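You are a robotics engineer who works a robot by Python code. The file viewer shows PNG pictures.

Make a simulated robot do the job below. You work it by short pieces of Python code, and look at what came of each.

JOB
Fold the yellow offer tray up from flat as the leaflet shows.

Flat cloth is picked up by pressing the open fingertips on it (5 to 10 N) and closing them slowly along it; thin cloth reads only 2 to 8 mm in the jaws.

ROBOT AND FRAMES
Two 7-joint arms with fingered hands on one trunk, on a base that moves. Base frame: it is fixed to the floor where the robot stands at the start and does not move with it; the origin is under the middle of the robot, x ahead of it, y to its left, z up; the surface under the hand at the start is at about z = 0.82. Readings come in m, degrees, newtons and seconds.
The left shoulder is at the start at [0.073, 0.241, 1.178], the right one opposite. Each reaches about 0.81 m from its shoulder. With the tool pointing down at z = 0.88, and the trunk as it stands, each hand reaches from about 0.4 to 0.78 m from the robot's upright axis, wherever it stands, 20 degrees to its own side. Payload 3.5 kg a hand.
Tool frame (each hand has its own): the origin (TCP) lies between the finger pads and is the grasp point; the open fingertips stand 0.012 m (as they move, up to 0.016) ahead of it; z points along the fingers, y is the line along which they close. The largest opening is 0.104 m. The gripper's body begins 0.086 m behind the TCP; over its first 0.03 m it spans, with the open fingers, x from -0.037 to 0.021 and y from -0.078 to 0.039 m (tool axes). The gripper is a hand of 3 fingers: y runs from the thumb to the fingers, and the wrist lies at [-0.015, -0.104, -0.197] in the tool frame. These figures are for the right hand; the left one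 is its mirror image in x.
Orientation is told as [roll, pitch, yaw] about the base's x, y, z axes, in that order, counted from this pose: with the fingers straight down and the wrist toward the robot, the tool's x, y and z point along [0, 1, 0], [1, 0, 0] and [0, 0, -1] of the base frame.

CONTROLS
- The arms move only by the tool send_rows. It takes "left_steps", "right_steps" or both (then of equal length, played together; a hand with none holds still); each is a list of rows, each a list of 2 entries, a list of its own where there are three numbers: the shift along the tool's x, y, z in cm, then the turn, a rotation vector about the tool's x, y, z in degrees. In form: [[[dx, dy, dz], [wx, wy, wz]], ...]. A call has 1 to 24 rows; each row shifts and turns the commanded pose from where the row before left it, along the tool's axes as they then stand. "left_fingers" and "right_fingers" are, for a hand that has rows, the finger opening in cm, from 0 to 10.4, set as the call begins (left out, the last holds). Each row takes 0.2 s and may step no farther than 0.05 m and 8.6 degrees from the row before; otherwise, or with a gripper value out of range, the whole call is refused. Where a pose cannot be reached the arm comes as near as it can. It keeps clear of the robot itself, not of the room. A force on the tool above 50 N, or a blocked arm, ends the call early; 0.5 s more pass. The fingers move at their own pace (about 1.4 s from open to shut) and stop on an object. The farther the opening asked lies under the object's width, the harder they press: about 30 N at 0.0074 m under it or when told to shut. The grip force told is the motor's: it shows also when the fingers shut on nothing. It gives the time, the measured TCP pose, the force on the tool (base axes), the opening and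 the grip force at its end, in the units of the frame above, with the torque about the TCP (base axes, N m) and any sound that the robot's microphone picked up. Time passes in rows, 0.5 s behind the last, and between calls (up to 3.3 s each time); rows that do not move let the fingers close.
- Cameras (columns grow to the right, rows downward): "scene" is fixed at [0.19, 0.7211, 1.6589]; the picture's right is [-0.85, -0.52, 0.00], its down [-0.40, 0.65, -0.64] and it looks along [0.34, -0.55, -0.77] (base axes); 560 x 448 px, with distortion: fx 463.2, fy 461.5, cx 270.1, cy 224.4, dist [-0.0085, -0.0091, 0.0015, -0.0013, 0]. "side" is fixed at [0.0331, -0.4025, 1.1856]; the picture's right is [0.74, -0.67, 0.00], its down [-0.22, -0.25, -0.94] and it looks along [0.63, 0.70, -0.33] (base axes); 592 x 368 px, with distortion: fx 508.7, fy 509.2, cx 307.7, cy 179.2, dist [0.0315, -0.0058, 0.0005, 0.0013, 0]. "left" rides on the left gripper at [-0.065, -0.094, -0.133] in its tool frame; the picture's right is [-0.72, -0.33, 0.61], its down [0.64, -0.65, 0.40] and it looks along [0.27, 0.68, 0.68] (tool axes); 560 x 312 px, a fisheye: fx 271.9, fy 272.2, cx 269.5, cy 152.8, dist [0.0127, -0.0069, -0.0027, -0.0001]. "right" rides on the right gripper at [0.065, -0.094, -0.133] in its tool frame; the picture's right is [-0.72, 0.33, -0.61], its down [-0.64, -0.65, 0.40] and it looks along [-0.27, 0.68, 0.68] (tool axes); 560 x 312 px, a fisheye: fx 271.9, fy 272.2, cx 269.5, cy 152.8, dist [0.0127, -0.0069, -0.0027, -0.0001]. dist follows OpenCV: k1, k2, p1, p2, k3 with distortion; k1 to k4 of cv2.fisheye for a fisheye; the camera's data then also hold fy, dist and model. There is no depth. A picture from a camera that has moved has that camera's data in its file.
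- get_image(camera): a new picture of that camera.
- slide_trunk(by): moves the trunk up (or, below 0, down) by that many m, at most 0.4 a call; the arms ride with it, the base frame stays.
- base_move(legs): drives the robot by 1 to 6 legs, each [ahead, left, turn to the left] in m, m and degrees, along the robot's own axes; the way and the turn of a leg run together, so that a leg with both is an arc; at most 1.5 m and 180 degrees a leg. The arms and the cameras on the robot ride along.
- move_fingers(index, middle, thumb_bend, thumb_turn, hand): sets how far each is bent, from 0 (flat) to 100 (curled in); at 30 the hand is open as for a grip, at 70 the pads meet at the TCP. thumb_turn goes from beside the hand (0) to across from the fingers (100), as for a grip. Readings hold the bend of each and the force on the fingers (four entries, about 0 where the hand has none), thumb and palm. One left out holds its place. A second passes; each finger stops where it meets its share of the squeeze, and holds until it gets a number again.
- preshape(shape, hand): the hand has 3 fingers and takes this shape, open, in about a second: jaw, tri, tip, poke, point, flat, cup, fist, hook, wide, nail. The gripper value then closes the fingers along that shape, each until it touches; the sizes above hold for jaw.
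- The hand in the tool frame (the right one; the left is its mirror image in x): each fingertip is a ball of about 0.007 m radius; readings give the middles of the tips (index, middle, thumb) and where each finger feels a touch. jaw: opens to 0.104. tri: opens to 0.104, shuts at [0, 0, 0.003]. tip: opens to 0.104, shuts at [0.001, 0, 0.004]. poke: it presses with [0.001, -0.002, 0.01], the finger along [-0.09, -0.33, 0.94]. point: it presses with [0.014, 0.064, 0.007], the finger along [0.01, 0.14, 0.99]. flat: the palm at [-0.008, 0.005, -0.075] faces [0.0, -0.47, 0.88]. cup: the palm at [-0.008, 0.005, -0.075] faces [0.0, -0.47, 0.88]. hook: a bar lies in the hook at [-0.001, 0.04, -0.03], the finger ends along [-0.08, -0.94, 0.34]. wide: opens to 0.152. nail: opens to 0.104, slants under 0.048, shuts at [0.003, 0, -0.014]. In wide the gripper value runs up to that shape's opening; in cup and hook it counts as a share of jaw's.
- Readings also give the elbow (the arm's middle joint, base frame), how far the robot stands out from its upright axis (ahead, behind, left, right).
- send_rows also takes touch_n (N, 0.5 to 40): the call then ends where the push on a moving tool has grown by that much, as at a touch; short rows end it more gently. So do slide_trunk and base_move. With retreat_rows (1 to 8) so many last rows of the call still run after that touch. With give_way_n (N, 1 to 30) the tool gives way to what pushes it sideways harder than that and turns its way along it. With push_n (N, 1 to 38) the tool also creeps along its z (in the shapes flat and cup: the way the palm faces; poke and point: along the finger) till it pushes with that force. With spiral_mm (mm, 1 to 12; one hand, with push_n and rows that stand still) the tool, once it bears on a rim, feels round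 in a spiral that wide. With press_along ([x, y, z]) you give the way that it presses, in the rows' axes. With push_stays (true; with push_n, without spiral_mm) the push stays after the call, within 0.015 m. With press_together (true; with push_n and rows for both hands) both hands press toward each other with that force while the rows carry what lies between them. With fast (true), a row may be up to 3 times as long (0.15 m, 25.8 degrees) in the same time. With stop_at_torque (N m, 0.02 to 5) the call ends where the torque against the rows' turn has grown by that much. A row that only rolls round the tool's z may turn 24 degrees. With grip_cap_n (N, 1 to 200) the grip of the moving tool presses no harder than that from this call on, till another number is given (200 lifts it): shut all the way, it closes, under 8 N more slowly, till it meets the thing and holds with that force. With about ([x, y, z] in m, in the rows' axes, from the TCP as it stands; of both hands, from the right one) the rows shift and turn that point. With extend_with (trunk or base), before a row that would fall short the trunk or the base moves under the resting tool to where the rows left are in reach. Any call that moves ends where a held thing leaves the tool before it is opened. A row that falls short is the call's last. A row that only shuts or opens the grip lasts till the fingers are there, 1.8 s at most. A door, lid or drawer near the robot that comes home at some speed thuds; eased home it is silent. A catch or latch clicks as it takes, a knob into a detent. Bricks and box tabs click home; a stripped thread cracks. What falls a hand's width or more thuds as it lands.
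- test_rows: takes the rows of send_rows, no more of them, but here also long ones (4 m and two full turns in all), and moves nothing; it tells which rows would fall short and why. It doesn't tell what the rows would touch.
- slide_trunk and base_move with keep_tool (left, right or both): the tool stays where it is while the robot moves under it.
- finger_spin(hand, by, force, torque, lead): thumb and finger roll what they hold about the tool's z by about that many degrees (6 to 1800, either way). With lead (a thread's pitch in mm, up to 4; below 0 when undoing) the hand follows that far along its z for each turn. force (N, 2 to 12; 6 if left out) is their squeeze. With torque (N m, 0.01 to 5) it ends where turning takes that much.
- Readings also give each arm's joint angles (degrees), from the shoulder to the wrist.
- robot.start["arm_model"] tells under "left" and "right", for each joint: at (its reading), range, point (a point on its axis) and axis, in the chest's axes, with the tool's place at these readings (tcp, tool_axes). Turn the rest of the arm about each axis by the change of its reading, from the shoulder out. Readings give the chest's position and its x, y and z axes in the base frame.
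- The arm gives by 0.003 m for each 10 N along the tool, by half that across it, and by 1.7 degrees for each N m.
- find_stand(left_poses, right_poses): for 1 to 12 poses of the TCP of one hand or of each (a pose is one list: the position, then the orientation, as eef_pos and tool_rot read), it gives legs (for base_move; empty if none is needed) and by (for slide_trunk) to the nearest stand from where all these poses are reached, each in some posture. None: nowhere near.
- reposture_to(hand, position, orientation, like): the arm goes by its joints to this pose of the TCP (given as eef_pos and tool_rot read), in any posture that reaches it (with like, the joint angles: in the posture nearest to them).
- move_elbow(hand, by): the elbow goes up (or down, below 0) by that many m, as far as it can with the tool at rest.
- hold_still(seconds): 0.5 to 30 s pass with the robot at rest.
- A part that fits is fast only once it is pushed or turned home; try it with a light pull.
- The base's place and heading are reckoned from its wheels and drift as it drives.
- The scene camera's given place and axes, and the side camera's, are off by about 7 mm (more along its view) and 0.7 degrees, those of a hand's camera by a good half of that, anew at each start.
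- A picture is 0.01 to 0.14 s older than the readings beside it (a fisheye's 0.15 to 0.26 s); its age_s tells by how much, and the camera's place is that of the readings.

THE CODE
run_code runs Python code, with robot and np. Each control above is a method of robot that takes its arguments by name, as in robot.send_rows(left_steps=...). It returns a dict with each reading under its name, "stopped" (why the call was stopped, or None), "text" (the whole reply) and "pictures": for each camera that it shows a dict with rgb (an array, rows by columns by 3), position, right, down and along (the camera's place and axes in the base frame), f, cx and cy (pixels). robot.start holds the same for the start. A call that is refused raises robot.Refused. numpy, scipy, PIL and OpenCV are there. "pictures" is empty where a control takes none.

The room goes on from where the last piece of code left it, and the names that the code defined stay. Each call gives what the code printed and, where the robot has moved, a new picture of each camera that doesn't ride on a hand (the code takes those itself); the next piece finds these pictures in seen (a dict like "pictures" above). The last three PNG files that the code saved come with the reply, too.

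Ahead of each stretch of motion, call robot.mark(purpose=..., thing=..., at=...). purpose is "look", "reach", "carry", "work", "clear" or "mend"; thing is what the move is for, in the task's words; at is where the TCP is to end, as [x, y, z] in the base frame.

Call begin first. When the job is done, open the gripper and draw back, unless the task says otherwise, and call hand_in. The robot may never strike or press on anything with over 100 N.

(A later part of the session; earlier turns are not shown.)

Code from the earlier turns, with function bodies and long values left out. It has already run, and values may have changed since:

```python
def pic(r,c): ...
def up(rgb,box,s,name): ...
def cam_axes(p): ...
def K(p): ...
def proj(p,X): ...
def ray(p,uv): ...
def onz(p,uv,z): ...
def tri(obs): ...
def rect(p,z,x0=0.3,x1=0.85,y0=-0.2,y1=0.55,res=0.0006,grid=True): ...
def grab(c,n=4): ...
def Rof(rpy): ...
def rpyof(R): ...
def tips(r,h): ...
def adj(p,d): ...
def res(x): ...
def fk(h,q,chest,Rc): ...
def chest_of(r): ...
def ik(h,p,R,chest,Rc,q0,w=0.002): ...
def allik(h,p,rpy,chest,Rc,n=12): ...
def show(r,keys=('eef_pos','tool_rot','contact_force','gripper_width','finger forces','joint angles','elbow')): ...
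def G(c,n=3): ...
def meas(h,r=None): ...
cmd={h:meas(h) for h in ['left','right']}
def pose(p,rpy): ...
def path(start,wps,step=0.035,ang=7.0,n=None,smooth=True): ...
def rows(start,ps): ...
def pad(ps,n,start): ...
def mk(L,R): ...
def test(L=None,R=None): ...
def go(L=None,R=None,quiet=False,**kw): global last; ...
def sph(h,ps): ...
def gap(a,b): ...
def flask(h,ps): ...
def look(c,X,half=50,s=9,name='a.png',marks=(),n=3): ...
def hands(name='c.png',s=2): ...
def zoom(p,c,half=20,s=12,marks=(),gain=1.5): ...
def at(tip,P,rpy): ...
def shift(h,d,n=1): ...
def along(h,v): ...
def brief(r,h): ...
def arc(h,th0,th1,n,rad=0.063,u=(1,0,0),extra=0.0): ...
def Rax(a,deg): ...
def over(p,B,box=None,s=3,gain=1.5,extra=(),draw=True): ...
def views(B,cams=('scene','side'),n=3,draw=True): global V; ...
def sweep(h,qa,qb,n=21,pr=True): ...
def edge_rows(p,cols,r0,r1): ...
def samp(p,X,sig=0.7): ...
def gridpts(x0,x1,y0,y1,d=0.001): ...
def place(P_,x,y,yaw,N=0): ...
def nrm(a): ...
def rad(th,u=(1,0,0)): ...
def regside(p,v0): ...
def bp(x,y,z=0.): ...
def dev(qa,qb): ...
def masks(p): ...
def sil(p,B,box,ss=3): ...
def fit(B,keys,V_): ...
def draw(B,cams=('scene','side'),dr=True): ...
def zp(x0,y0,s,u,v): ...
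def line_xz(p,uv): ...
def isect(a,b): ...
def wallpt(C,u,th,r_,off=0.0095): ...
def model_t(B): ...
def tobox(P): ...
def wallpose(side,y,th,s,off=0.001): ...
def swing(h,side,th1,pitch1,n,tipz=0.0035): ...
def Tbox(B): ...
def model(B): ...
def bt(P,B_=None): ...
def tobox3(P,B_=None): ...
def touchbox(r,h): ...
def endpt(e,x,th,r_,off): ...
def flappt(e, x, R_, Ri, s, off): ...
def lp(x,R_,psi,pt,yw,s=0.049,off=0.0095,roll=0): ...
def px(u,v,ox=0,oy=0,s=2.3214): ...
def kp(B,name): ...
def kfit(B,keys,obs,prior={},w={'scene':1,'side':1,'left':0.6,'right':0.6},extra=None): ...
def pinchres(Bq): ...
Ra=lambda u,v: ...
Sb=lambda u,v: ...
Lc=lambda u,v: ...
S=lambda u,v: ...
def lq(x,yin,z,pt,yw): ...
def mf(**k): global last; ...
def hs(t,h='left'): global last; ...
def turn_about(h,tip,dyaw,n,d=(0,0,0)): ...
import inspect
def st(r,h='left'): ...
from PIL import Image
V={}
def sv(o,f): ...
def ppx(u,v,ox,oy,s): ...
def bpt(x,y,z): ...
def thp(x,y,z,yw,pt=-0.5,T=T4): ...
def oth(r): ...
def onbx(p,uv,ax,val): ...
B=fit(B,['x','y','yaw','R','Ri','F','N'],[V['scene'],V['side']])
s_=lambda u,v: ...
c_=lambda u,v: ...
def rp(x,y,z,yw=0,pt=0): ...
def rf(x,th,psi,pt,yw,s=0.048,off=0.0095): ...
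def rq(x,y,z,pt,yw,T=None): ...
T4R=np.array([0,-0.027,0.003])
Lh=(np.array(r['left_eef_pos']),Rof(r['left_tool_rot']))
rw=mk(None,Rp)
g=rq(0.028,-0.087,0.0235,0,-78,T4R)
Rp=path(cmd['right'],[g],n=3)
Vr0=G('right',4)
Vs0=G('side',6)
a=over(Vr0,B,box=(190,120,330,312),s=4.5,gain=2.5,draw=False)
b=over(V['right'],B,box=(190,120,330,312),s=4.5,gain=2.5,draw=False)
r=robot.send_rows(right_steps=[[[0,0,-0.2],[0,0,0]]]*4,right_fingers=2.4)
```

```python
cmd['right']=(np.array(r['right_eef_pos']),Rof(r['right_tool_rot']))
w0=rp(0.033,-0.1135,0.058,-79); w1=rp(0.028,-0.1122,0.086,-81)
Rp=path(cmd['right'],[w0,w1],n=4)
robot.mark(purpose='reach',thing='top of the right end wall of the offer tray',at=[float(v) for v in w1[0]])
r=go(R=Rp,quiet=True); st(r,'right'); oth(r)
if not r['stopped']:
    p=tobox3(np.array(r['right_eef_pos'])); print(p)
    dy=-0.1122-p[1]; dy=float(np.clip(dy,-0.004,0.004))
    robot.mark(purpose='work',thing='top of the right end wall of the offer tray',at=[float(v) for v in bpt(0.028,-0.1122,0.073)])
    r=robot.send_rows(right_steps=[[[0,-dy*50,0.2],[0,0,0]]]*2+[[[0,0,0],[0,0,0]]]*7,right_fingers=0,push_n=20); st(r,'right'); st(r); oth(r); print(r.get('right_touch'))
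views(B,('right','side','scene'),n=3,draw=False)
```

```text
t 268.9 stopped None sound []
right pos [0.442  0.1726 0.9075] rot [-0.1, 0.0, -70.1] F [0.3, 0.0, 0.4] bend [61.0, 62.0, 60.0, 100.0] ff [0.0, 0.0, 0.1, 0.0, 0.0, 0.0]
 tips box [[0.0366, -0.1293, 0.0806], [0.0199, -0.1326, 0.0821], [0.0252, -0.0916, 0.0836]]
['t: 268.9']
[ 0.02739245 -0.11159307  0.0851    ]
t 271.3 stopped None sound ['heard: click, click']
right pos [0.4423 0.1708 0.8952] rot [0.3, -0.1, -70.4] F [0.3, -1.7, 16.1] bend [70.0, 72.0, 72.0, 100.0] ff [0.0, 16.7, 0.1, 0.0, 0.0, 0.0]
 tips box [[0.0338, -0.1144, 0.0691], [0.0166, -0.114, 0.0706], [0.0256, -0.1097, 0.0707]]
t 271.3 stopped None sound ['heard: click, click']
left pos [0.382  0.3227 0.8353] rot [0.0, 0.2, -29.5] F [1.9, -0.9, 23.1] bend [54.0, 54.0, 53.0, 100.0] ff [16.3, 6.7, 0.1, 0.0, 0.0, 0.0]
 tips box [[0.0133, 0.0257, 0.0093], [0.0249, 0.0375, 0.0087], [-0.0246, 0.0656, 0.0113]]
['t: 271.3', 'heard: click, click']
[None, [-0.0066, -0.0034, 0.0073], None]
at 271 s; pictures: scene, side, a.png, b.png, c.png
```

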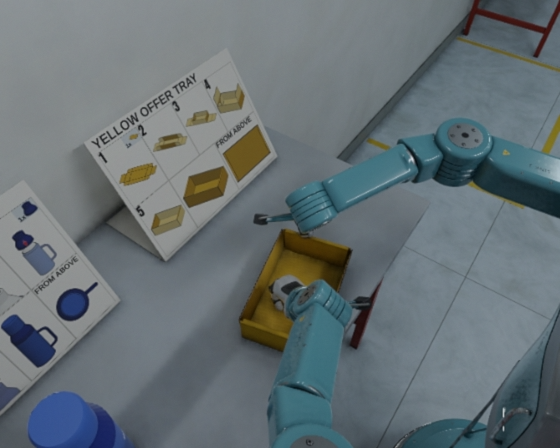

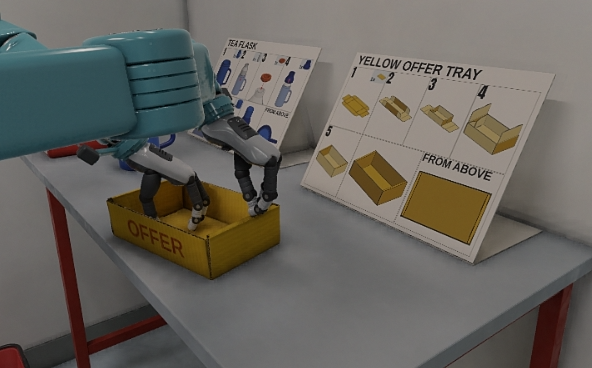

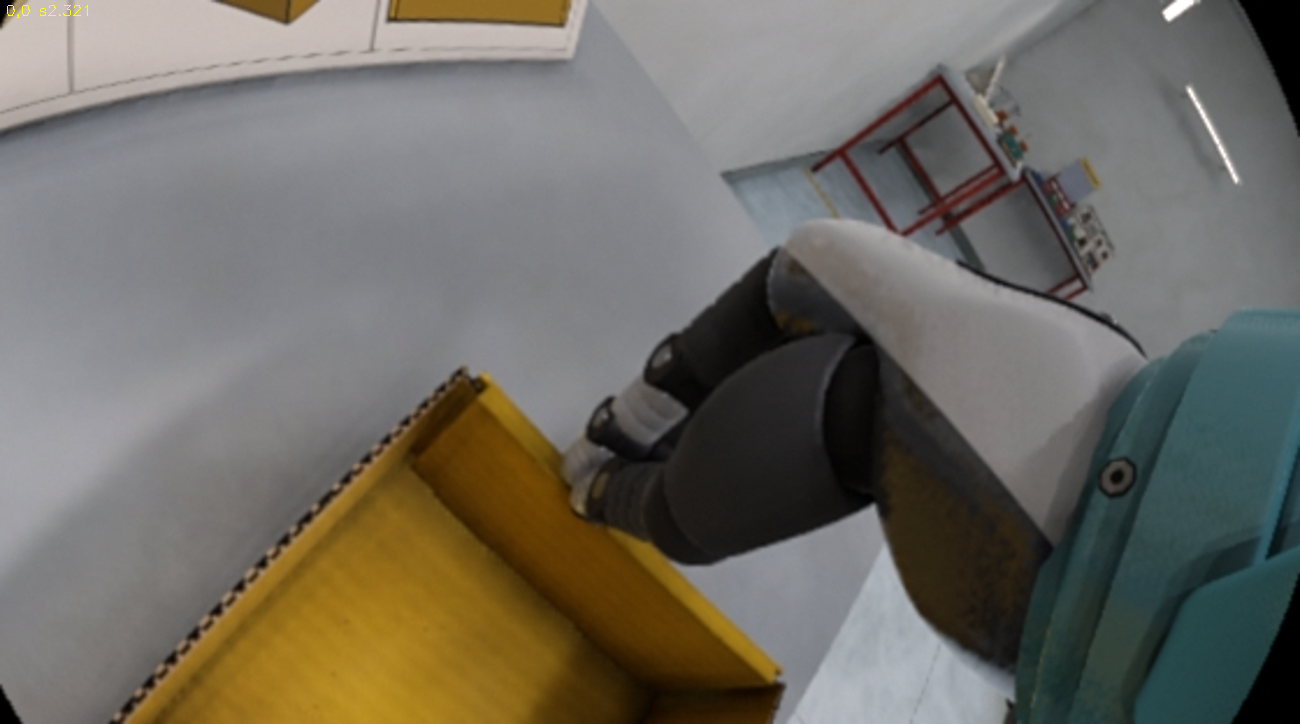

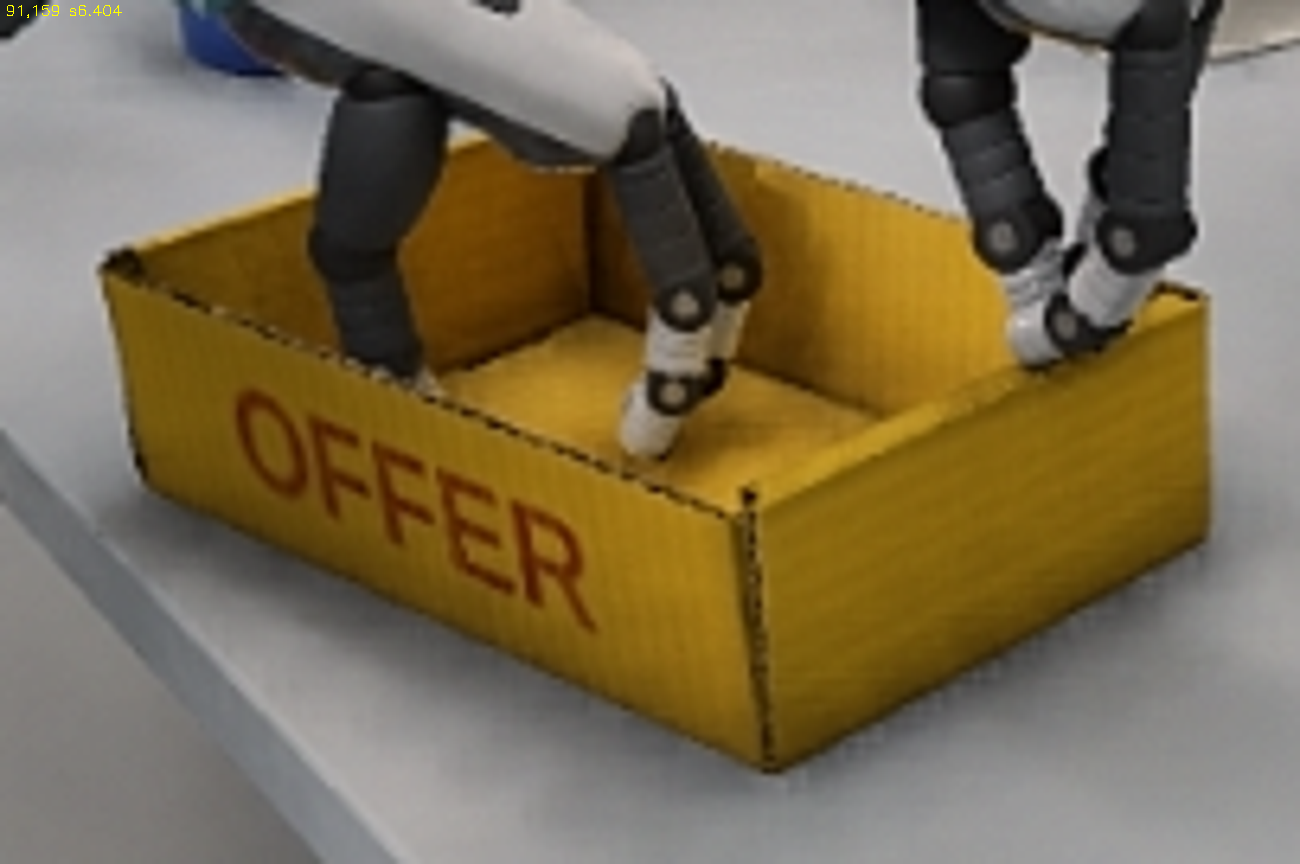

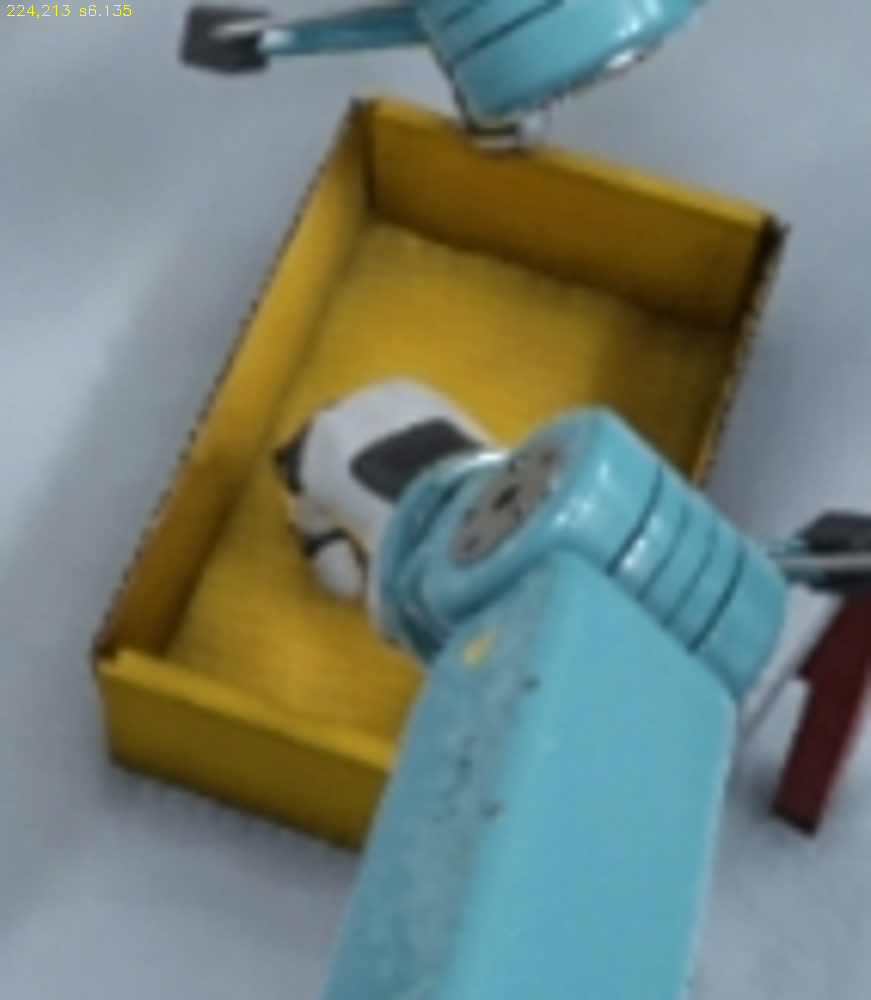

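```python
cmd['right']=(np.array(r['right_eef_pos'])+np.array([0,0,-0.007]),Rof(r['right_tool_rot']))
cmd['left']=(np.array(r['left_eef_pos'])+np.array([0,0,-0.010]),Rof(r['left_tool_rot']))
R1=(cmd['right'][0]+np.array([0,0,0.035]),cmd['right'][1])
R2=pose(np.array([0.425,0.115,0.975]),[0,0,-55]); R3=pose(np.array([0.37,0.02,1.01]),[0,0,-15])
L1=(cmd['left'][0]+np.array([0,0,0.07]),cmd['left'][1])
L2_=pose(np.array([0.378,0.335,0.945]),[0,0,-29]); L3=pose(np.array([0.35,0.47,1.02]),[0,0,-10])
Rp=path(cmd['right'],[R1],n=2)+path(R1,[R2],n=3); Lp=path(cmd['left'],[L1,L2_],n=5)
Rp2=path(R2,[R3],n=6); Lp2=path(L2_,[L3],n=6)
print([round(float(gap(a,b)[0]),3) for a,b in zip(Lp+Lp2,Rp+Rp2)],[flask(p) for p in Lp2[-2:]])
test(L=Lp+Lp2,R=Rp+Rp2)
```

```text
Traceback (most recent call last):
  File "code171", line 9, in <module>
    print([round(float(gap(a,b)[0]),3) for a,b in zip(Lp+Lp2,Rp+Rp2)],[flask(p) for p in Lp2[-2:]])
                                                                       ~~~~~^^^
TypeError: flask() missing 1 required positional argument: 'ps'
at 271 s; pictures: none, as the robot has not moved
```

```python
print([round(float(gap(a,b)[0]),3) for a,b in zip(Lp+Lp2,Rp+Rp2)]); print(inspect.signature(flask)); print(flask('left',Lp+Lp2))
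test(L=Lp+Lp2,R=Rp+Rp2)
rw=mk(Lp+Lp2,Rp+Rp2)
for k in ('left_steps','right_steps'): print([round(float(np.linalg.norm(x[1])),1) for x in rw[k]],[round(float(np.linalg.norm(x[0])),1) for x in rw[k]])
print([np.round(tobox3(p[0]),3).tolist() for p in Lp+Lp2]); print([np.round(tobox3(p[0]),3).tolist() for p in Rp+Rp2])
```

```text
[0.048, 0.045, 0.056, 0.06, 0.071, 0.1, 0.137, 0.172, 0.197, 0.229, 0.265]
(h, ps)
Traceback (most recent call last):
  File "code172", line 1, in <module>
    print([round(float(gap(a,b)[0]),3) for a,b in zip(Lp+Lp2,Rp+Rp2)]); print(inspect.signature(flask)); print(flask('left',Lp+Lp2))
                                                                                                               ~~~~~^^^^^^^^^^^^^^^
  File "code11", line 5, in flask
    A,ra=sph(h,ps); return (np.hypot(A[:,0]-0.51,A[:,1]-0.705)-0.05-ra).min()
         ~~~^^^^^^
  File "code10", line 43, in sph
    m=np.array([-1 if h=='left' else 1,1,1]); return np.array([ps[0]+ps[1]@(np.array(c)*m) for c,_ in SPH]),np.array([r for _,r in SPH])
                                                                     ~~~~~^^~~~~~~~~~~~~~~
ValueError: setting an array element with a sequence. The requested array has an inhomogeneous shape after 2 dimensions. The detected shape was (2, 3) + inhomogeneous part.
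at 271 s; pictures: none, as the robot has not moved
```

```python
print([round(float(flask('left',p)),3) for p in Lp+Lp2])
test(L=Lp+Lp2,R=Rp+Rp2)
rw=mk(Lp+Lp2,Rp+Rp2)
for k in ('left_steps','right_steps'): print([round(float(np.linalg.norm(x[1])),1) for x in rw[k]],[round(float(np.linalg.norm(x[0])),1) for x in rw[k]])
print([np.round(tobox3(p[0]),3).tolist() for p in Lp+Lp2]); print([np.round(tobox3(p[0]),3).tolist() for p in Rp+Rp2])
```

```text
[0.274, 0.274, 0.274, 0.271, 0.267, 0.257, 0.248, 0.241, 0.232, 0.215, 0.197]
every row is in reach
left fingertips at the last pose, as now bent (base frame): [[0.38, 0.459, 1.015], [0.384, 0.475, 1.015], [0.327, 0.474, 1.019]]
right fingertips at the last pose, as now bent (base frame): [[0.373, 0.026, 1.005], [0.367, 0.01, 1.008], [0.367, 0.021, 1.007]]
[0.0, 0.0, 0.0, 0.3, 0.3, 3.2, 3.2, 3.2, 3.2, 3.2, 3.2] [2.5, 2.4, 2.4, 2.4, 2.5, 2.6, 2.6, 2.6, 2.6, 2.6, 2.6]
[0.0, 0.0, 5.1, 5.1, 5.1, 6.7, 6.7, 6.7, 6.7, 6.7, 6.7] [1.8, 1.8, 2.6, 2.6, 2.6, 1.9, 1.9, 1.9, 1.9, 1.9, 1.9]
[[-0.003, 0.047, 0.027], [-0.003, 0.047, 0.052], [-0.003, 0.047, 0.076], [-0.004, 0.052, 0.099], [-0.005, 0.06, 0.123], [-0.005, 0.083, 0.135], [-0.005, 0.106, 0.148], [-0.006, 0.129, 0.16], [-0.006, 0.152, 0.173], [-0.006, 0.175, 0.185], [-0.007, 0.198, 0.198]]
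[[0.027, -0.113, 0.083], [0.027, -0.113, 0.101], [0.018, -0.131, 0.118], [0.009, -0.148, 0.135], [-0.0, -0.165, 0.153], [-0.012, -0.179, 0.158], [-0.024, -0.193, 0.164], [-0.036, -0.206, 0.17], [-0.048, -0.22, 0.176], [-0.06, -0.234, 0.182], [-0.072, -0.248, 0.188]]
at 271 s; pictures: scene, side
```

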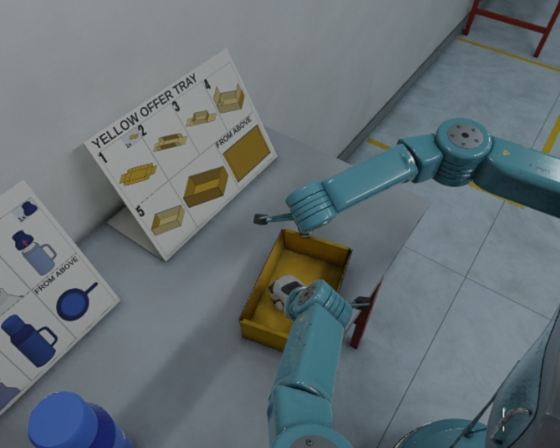

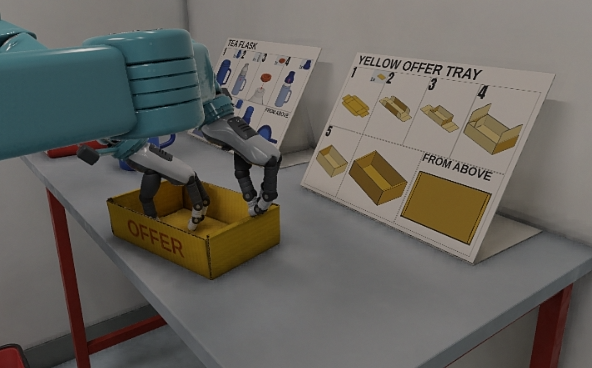

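```python
robot.mark(purpose='clear',thing='yellow offer tray',at=[float(v) for v in R3[0]])
r=go(L=Lp,R=Rp,quiet=True); oth(r); print(r['stopped'],r['left_eef_pos'],r['right_eef_pos'])
if not r['stopped']:
    r=go(L=Lp2,R=Rp2,quiet=True,left_fingers=9.0,right_fingers=9.0); st(r); st(r,'right'); oth(r)
views(B,('scene','side','left'),n=8,draw=False)
```

```text
['t: 273.7']
None [0.3833, 0.3376, 0.94] [0.4253, 0.1154, 0.9742]
t 275.6 stopped None sound []
left pos [0.3548 0.4687 1.0219] rot [0.9, 2.1, -9.9] F [-0.9, -0.2, -0.5] bend [35.0, 36.0, 35.0, 98.0] ff [0.0, 0.0, 0.0, 0.0, 0.1, 0.0]
 tips box [[0.0442, 0.1712, 0.1933], [0.0502, 0.1874, 0.1938], [-0.0511, 0.2149, 0.198]]
t 275.6 stopped None sound []
right pos [0.3695 0.0215 1.0104] rot [0.2, 0.1, -14.4] F [0.6, -0.3, 0.7] bend [35.0, 35.0, 35.0, 98.0] ff [0.0, 0.0, 0.1, 0.0, 0.1, 0.0]
 tips box [[-0.023, -0.2623, 0.1841], [-0.0299, -0.2789, 0.1838], [-0.1201, -0.2239, 0.1849]]
['t: 275.6']
at 276 s; pictures: scene, side, a.png, b.png, c.png
```

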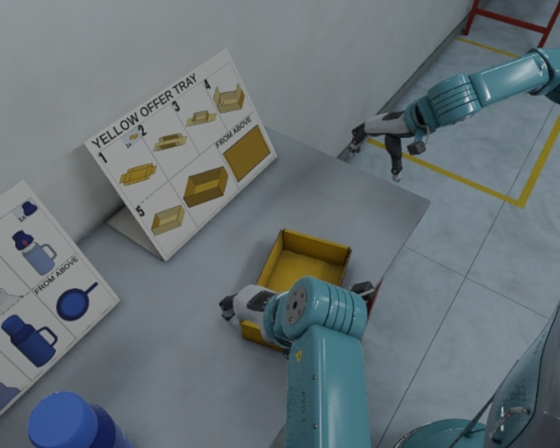

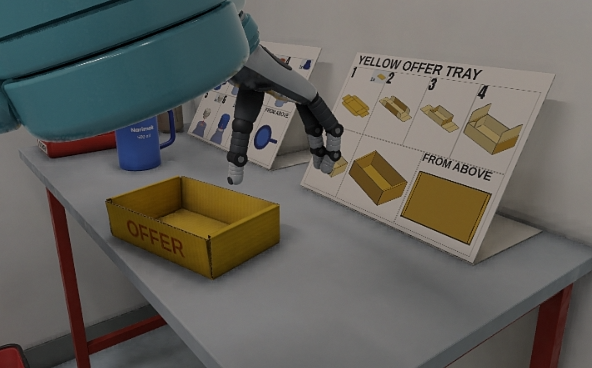

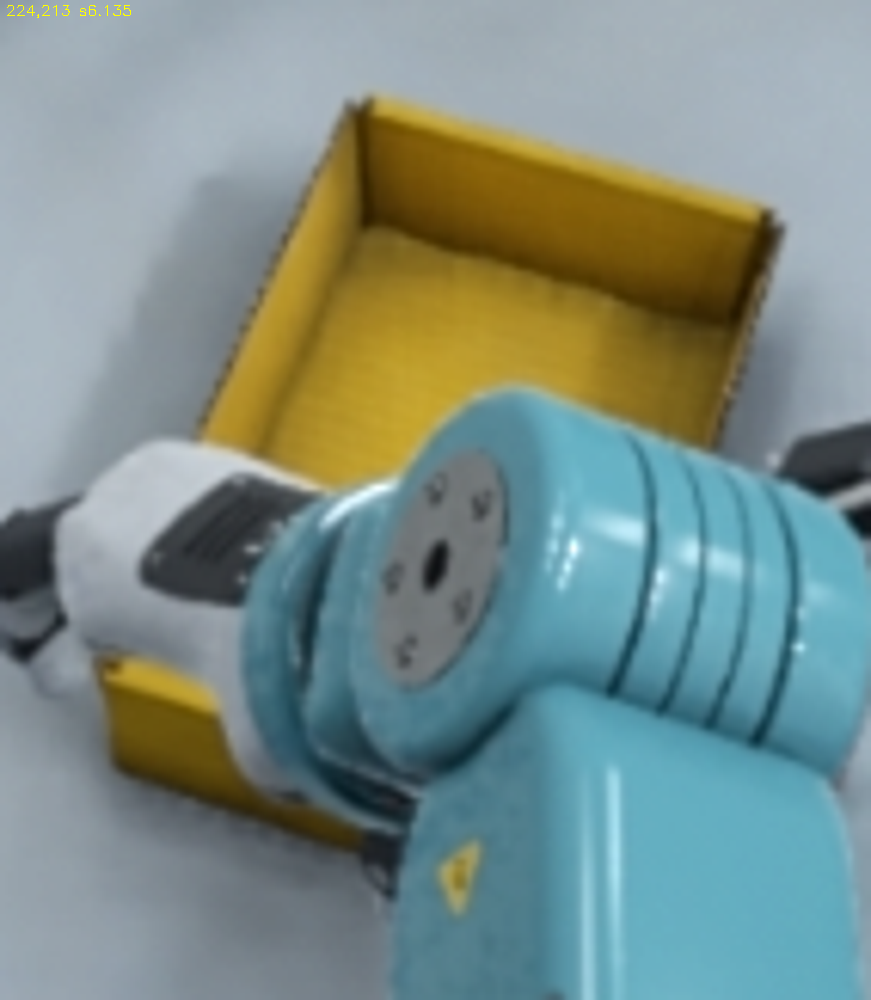

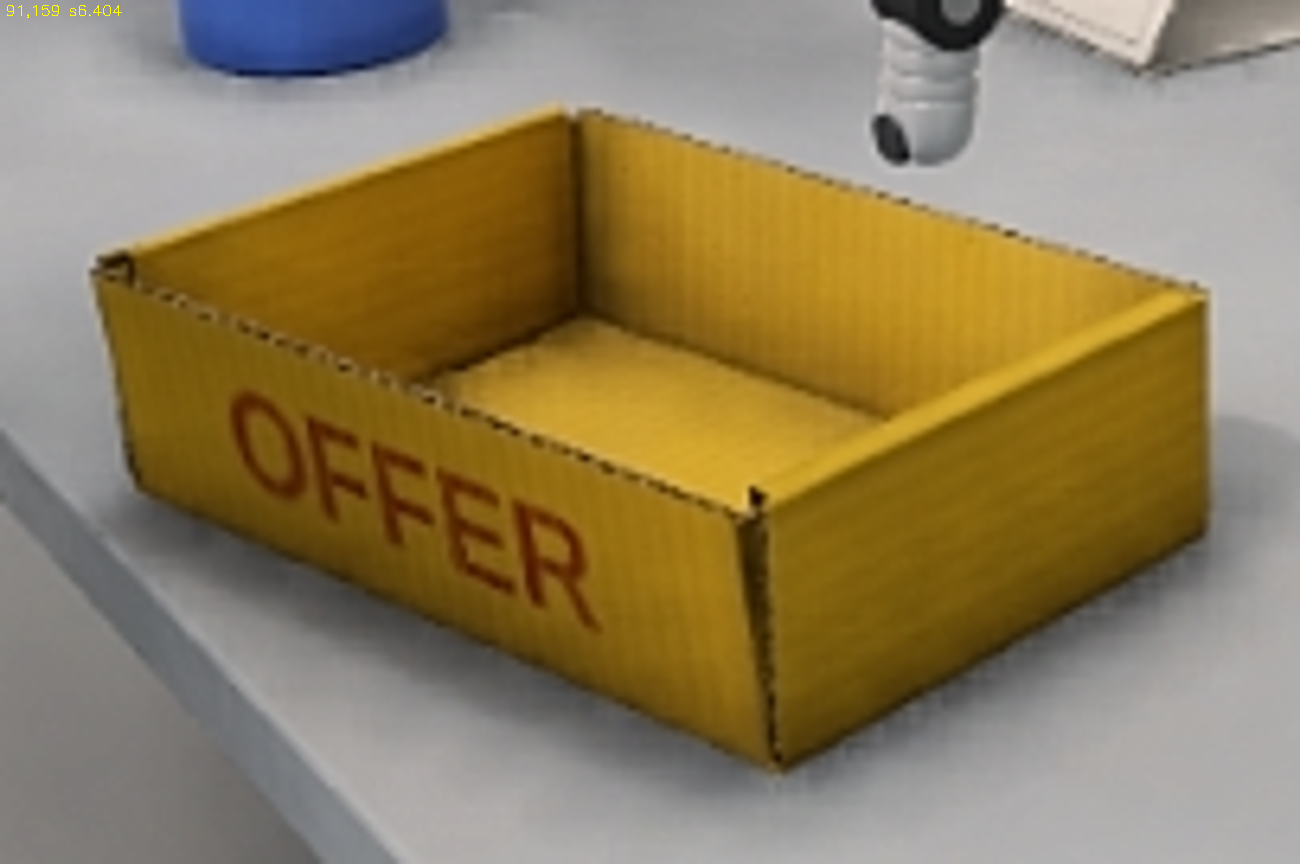

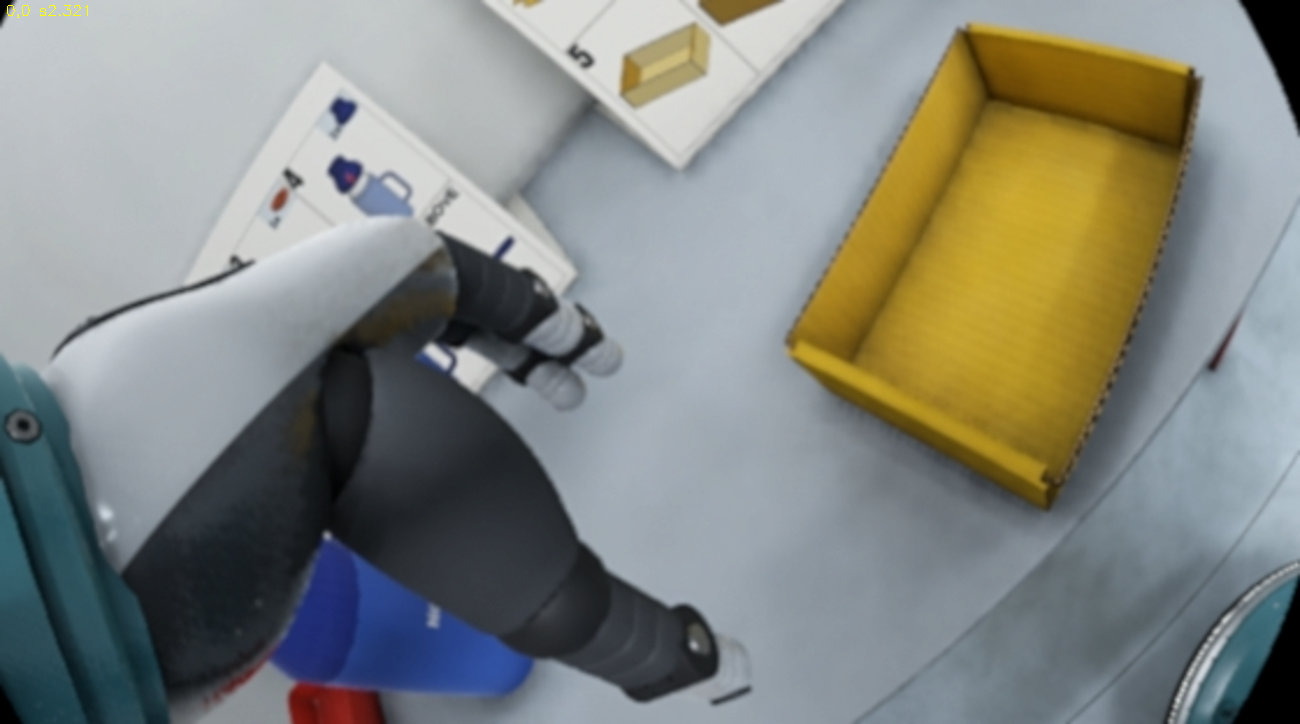

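```python
V['right']=G('right',4)
s_=lambda u,v: px(u,v,91,159,6.404); c_=lambda u,v: px(u,v,224,213,6.135)
obs=[('side',('floor',0),s_(772,770)),('side',('floor',1),s_(1205,535)),('side',('floor',3),s_(137,487)),('side',('N',1),s_(737,517)),('side',('N',2),s_(94,272)),
('side',('F',2),s_(582,112)),('side',('R',3),s_(768,512)),('side',('R',2),s_(1208,298)),('side',('L',3),s_(100,260)),
('scene',('F',1),c_(352,103)),('scene',('N',1),c_(782,228)),('scene',('L',1),c_(115,765)),
('left',('F',2),px(789,343)),('left',('F',1),px(961,30)),('left',('N',1),px(1199,78)),('left',('N',2),px(1056,483)),('left',('L',0),px(1047,508))]
Bk=kfit(dict(B),['x','y','yaw','N','F','L','R'],obs,prior={})
s0=robot.start['pictures']
a=np.hstack([s0['scene']['rgb'],V['scene']['rgb']]); sv(np.array(Image.fromarray(a).resize((1400,560))),'a.png')
a=np.hstack([s0['side']['rgb'],V['side']['rgb']]); sv(np.array(Image.fromarray(a).resize((1480,460))),'b.png')
sv(over(V['side'],B,box=(295,45,560,265),s=4.5,gain=1.6,draw=False),'c.png')
```

```text
side ('floor', 0) [ 1.2 -0.1]
side ('floor', 1) [-0.8 -0.5]
side ('floor', 3) [-0.1 -0.1]
side ('N', 1) [-0.9 -1. ]
side ('N', 2) [-0.3 -0.8]
side ('F', 2) [-1. -1.]
side ('R', 3) [-0.2 -0.1]
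side ('R', 2) [0.2 0. ]
side ('L', 3) [ 0.1 -0.2]
scene ('F', 1) [ 0.9 -0.4]
scene ('N', 1) [ 0.5 -0.8]
scene ('L', 1) [0.7 0.2]
left ('F', 2) [-1.6 -1.4]
left ('F', 1) [-0.6 -2.1]
left ('N', 1) [ 0.2 -1.5]
left ('N', 2) [-0.2 -0.7]
left ('L', 0) [-0.1  0.4]
{'x': 0.3931, 'y': 0.2777, 'yaw': 11.464, 'N': 85.0279, 'NR': 91.0, 'NL': 92.0, 'tip': 0.0, 'F': 85.7056, 'FL': 92.0, 'FR': 91.0, 'rol': 0.0, 'z': 0.8224, 'R': 87.0067, 'Ri': 180.0, 'L': 90.5722, 'Li': 180.0}
at 276 s; pictures: a.png, b.png, c.png
```

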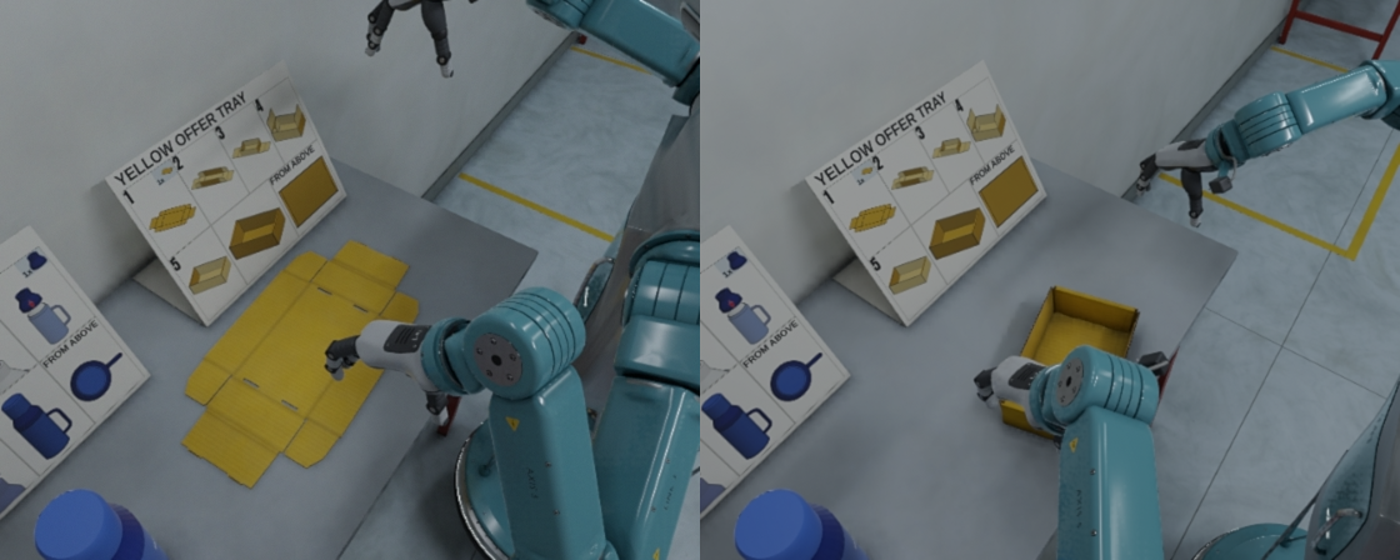

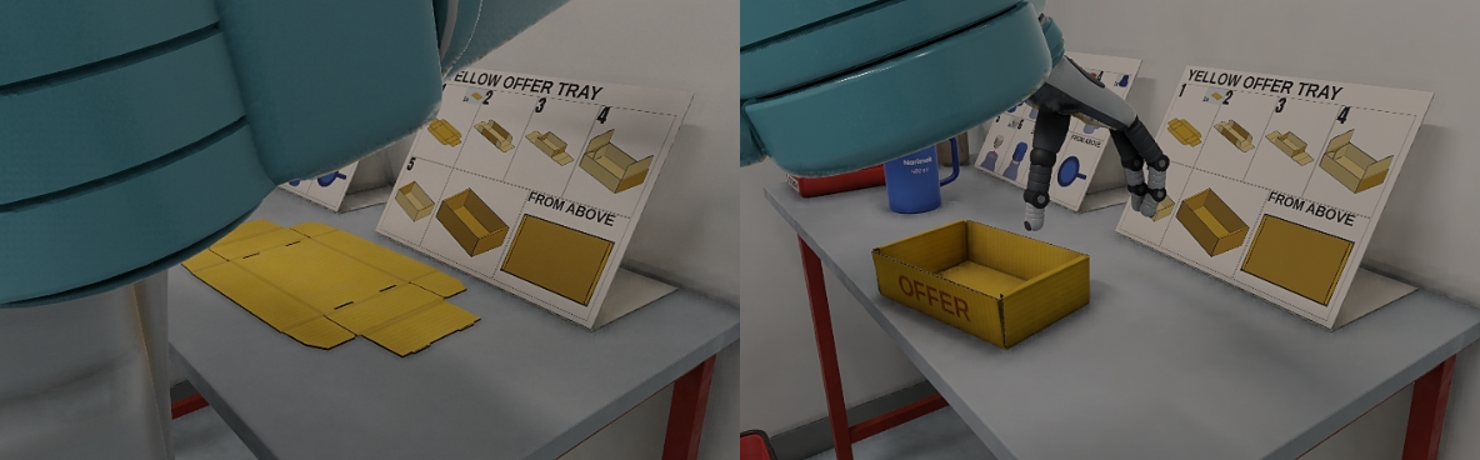

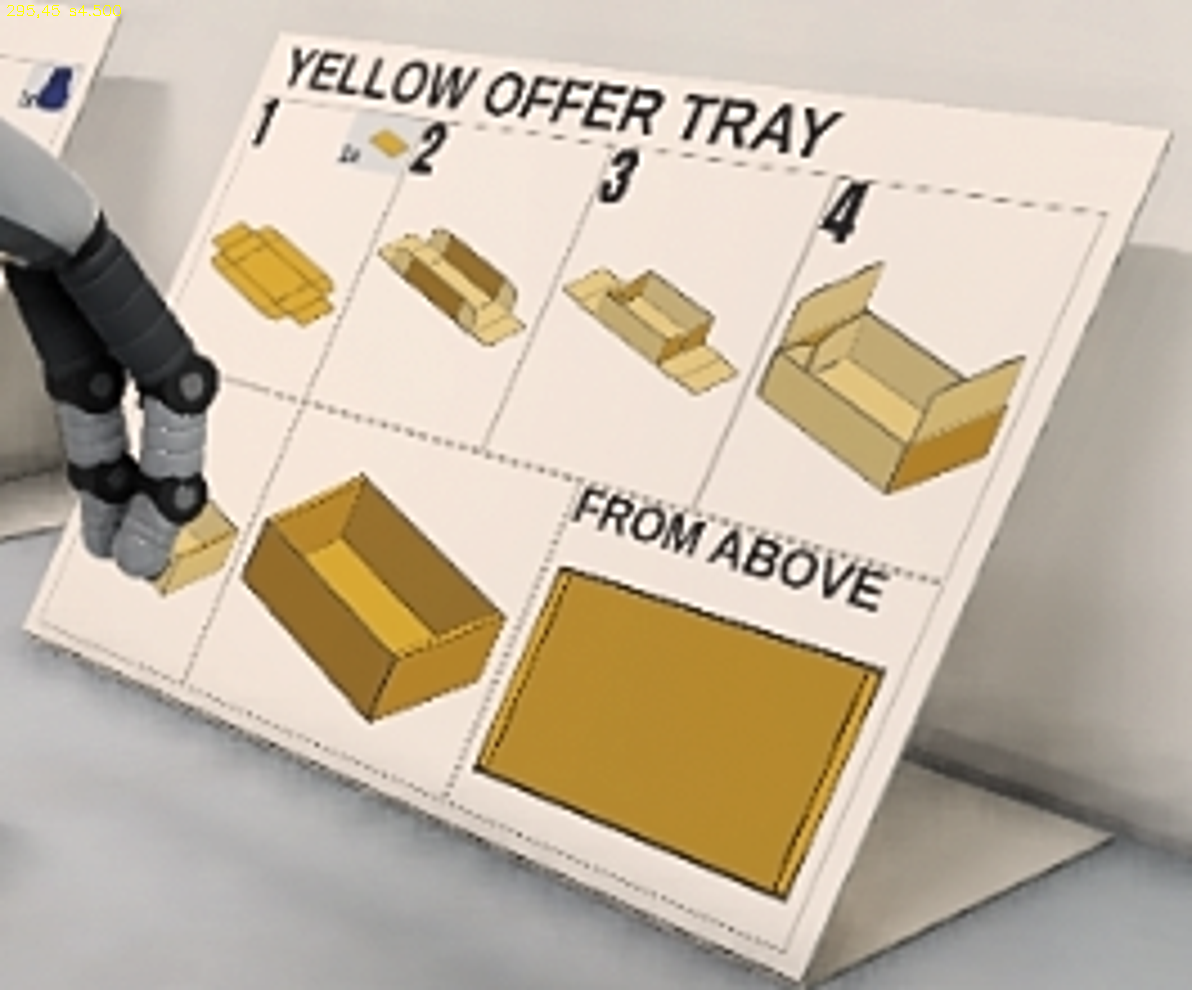

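```python
a=V['side']['rgb'].astype(float)
r=robot.hold_still(seconds=4); oth(r)
b=G('side',8)['rgb'].astype(float)
d=np.abs(a-b)[170:285,100:285].mean(2); print(d.mean(),d.max())
sv(over(G('side',8),B,s=-1,draw=False),'a.png')
```

```text
['t: 279.6']
0.537704661182922 58.0
at 280 s; pictures: scene, side, a.png
```

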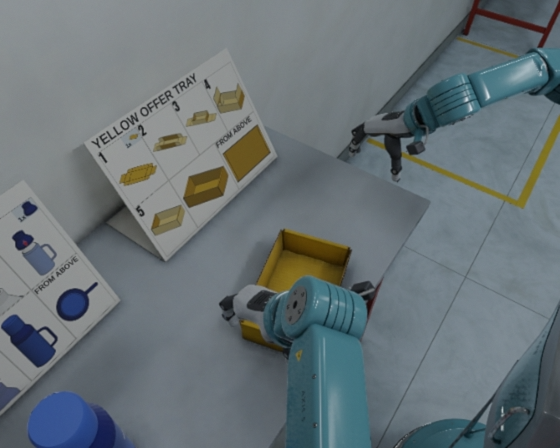

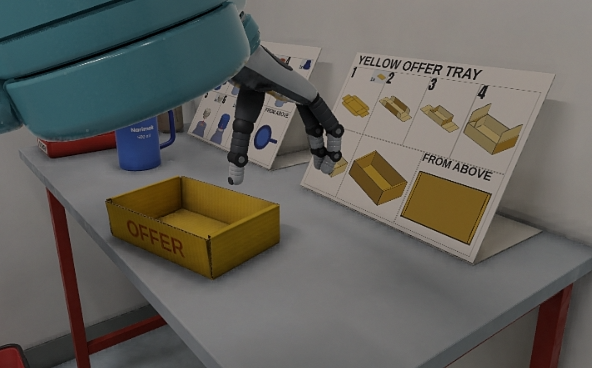

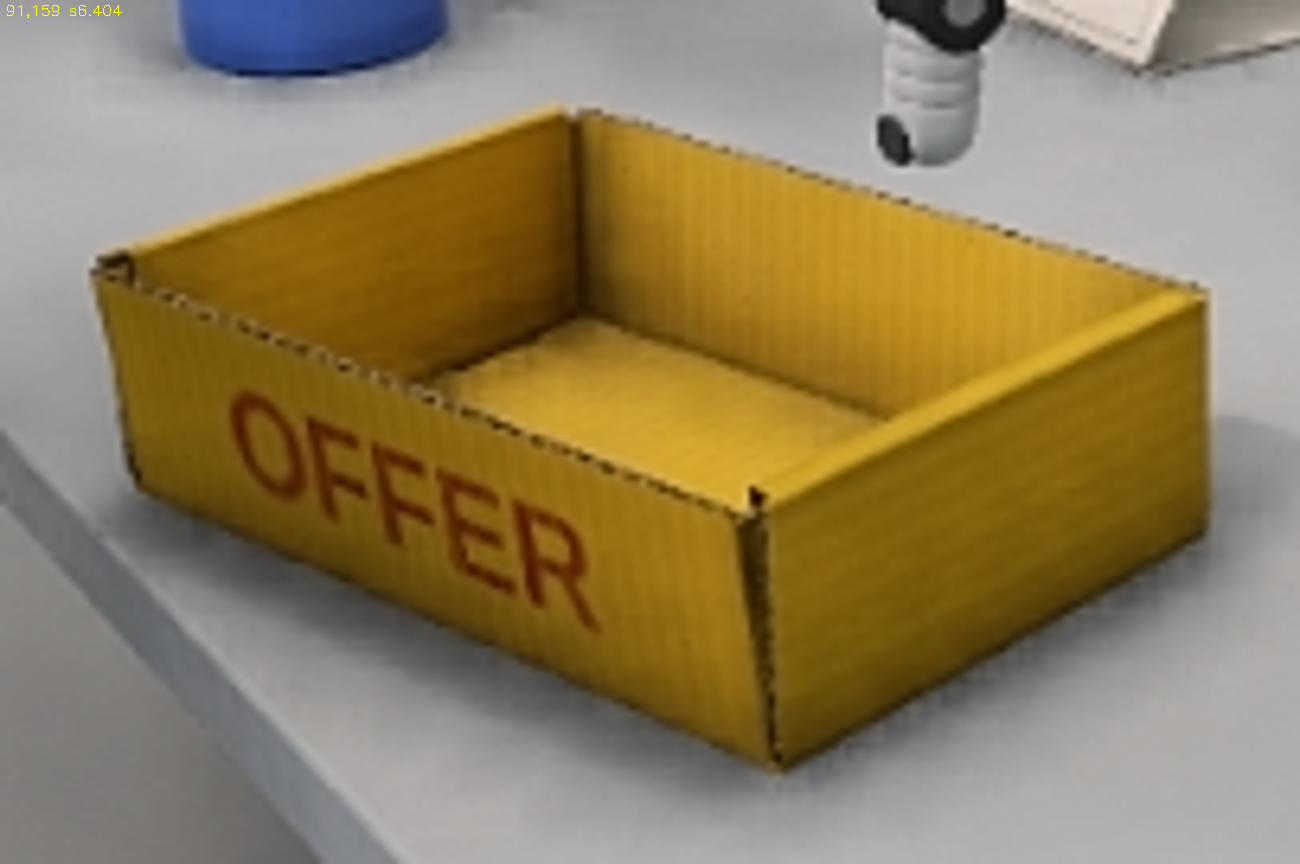

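Request:
hand_in()

```text
Handed in.
```

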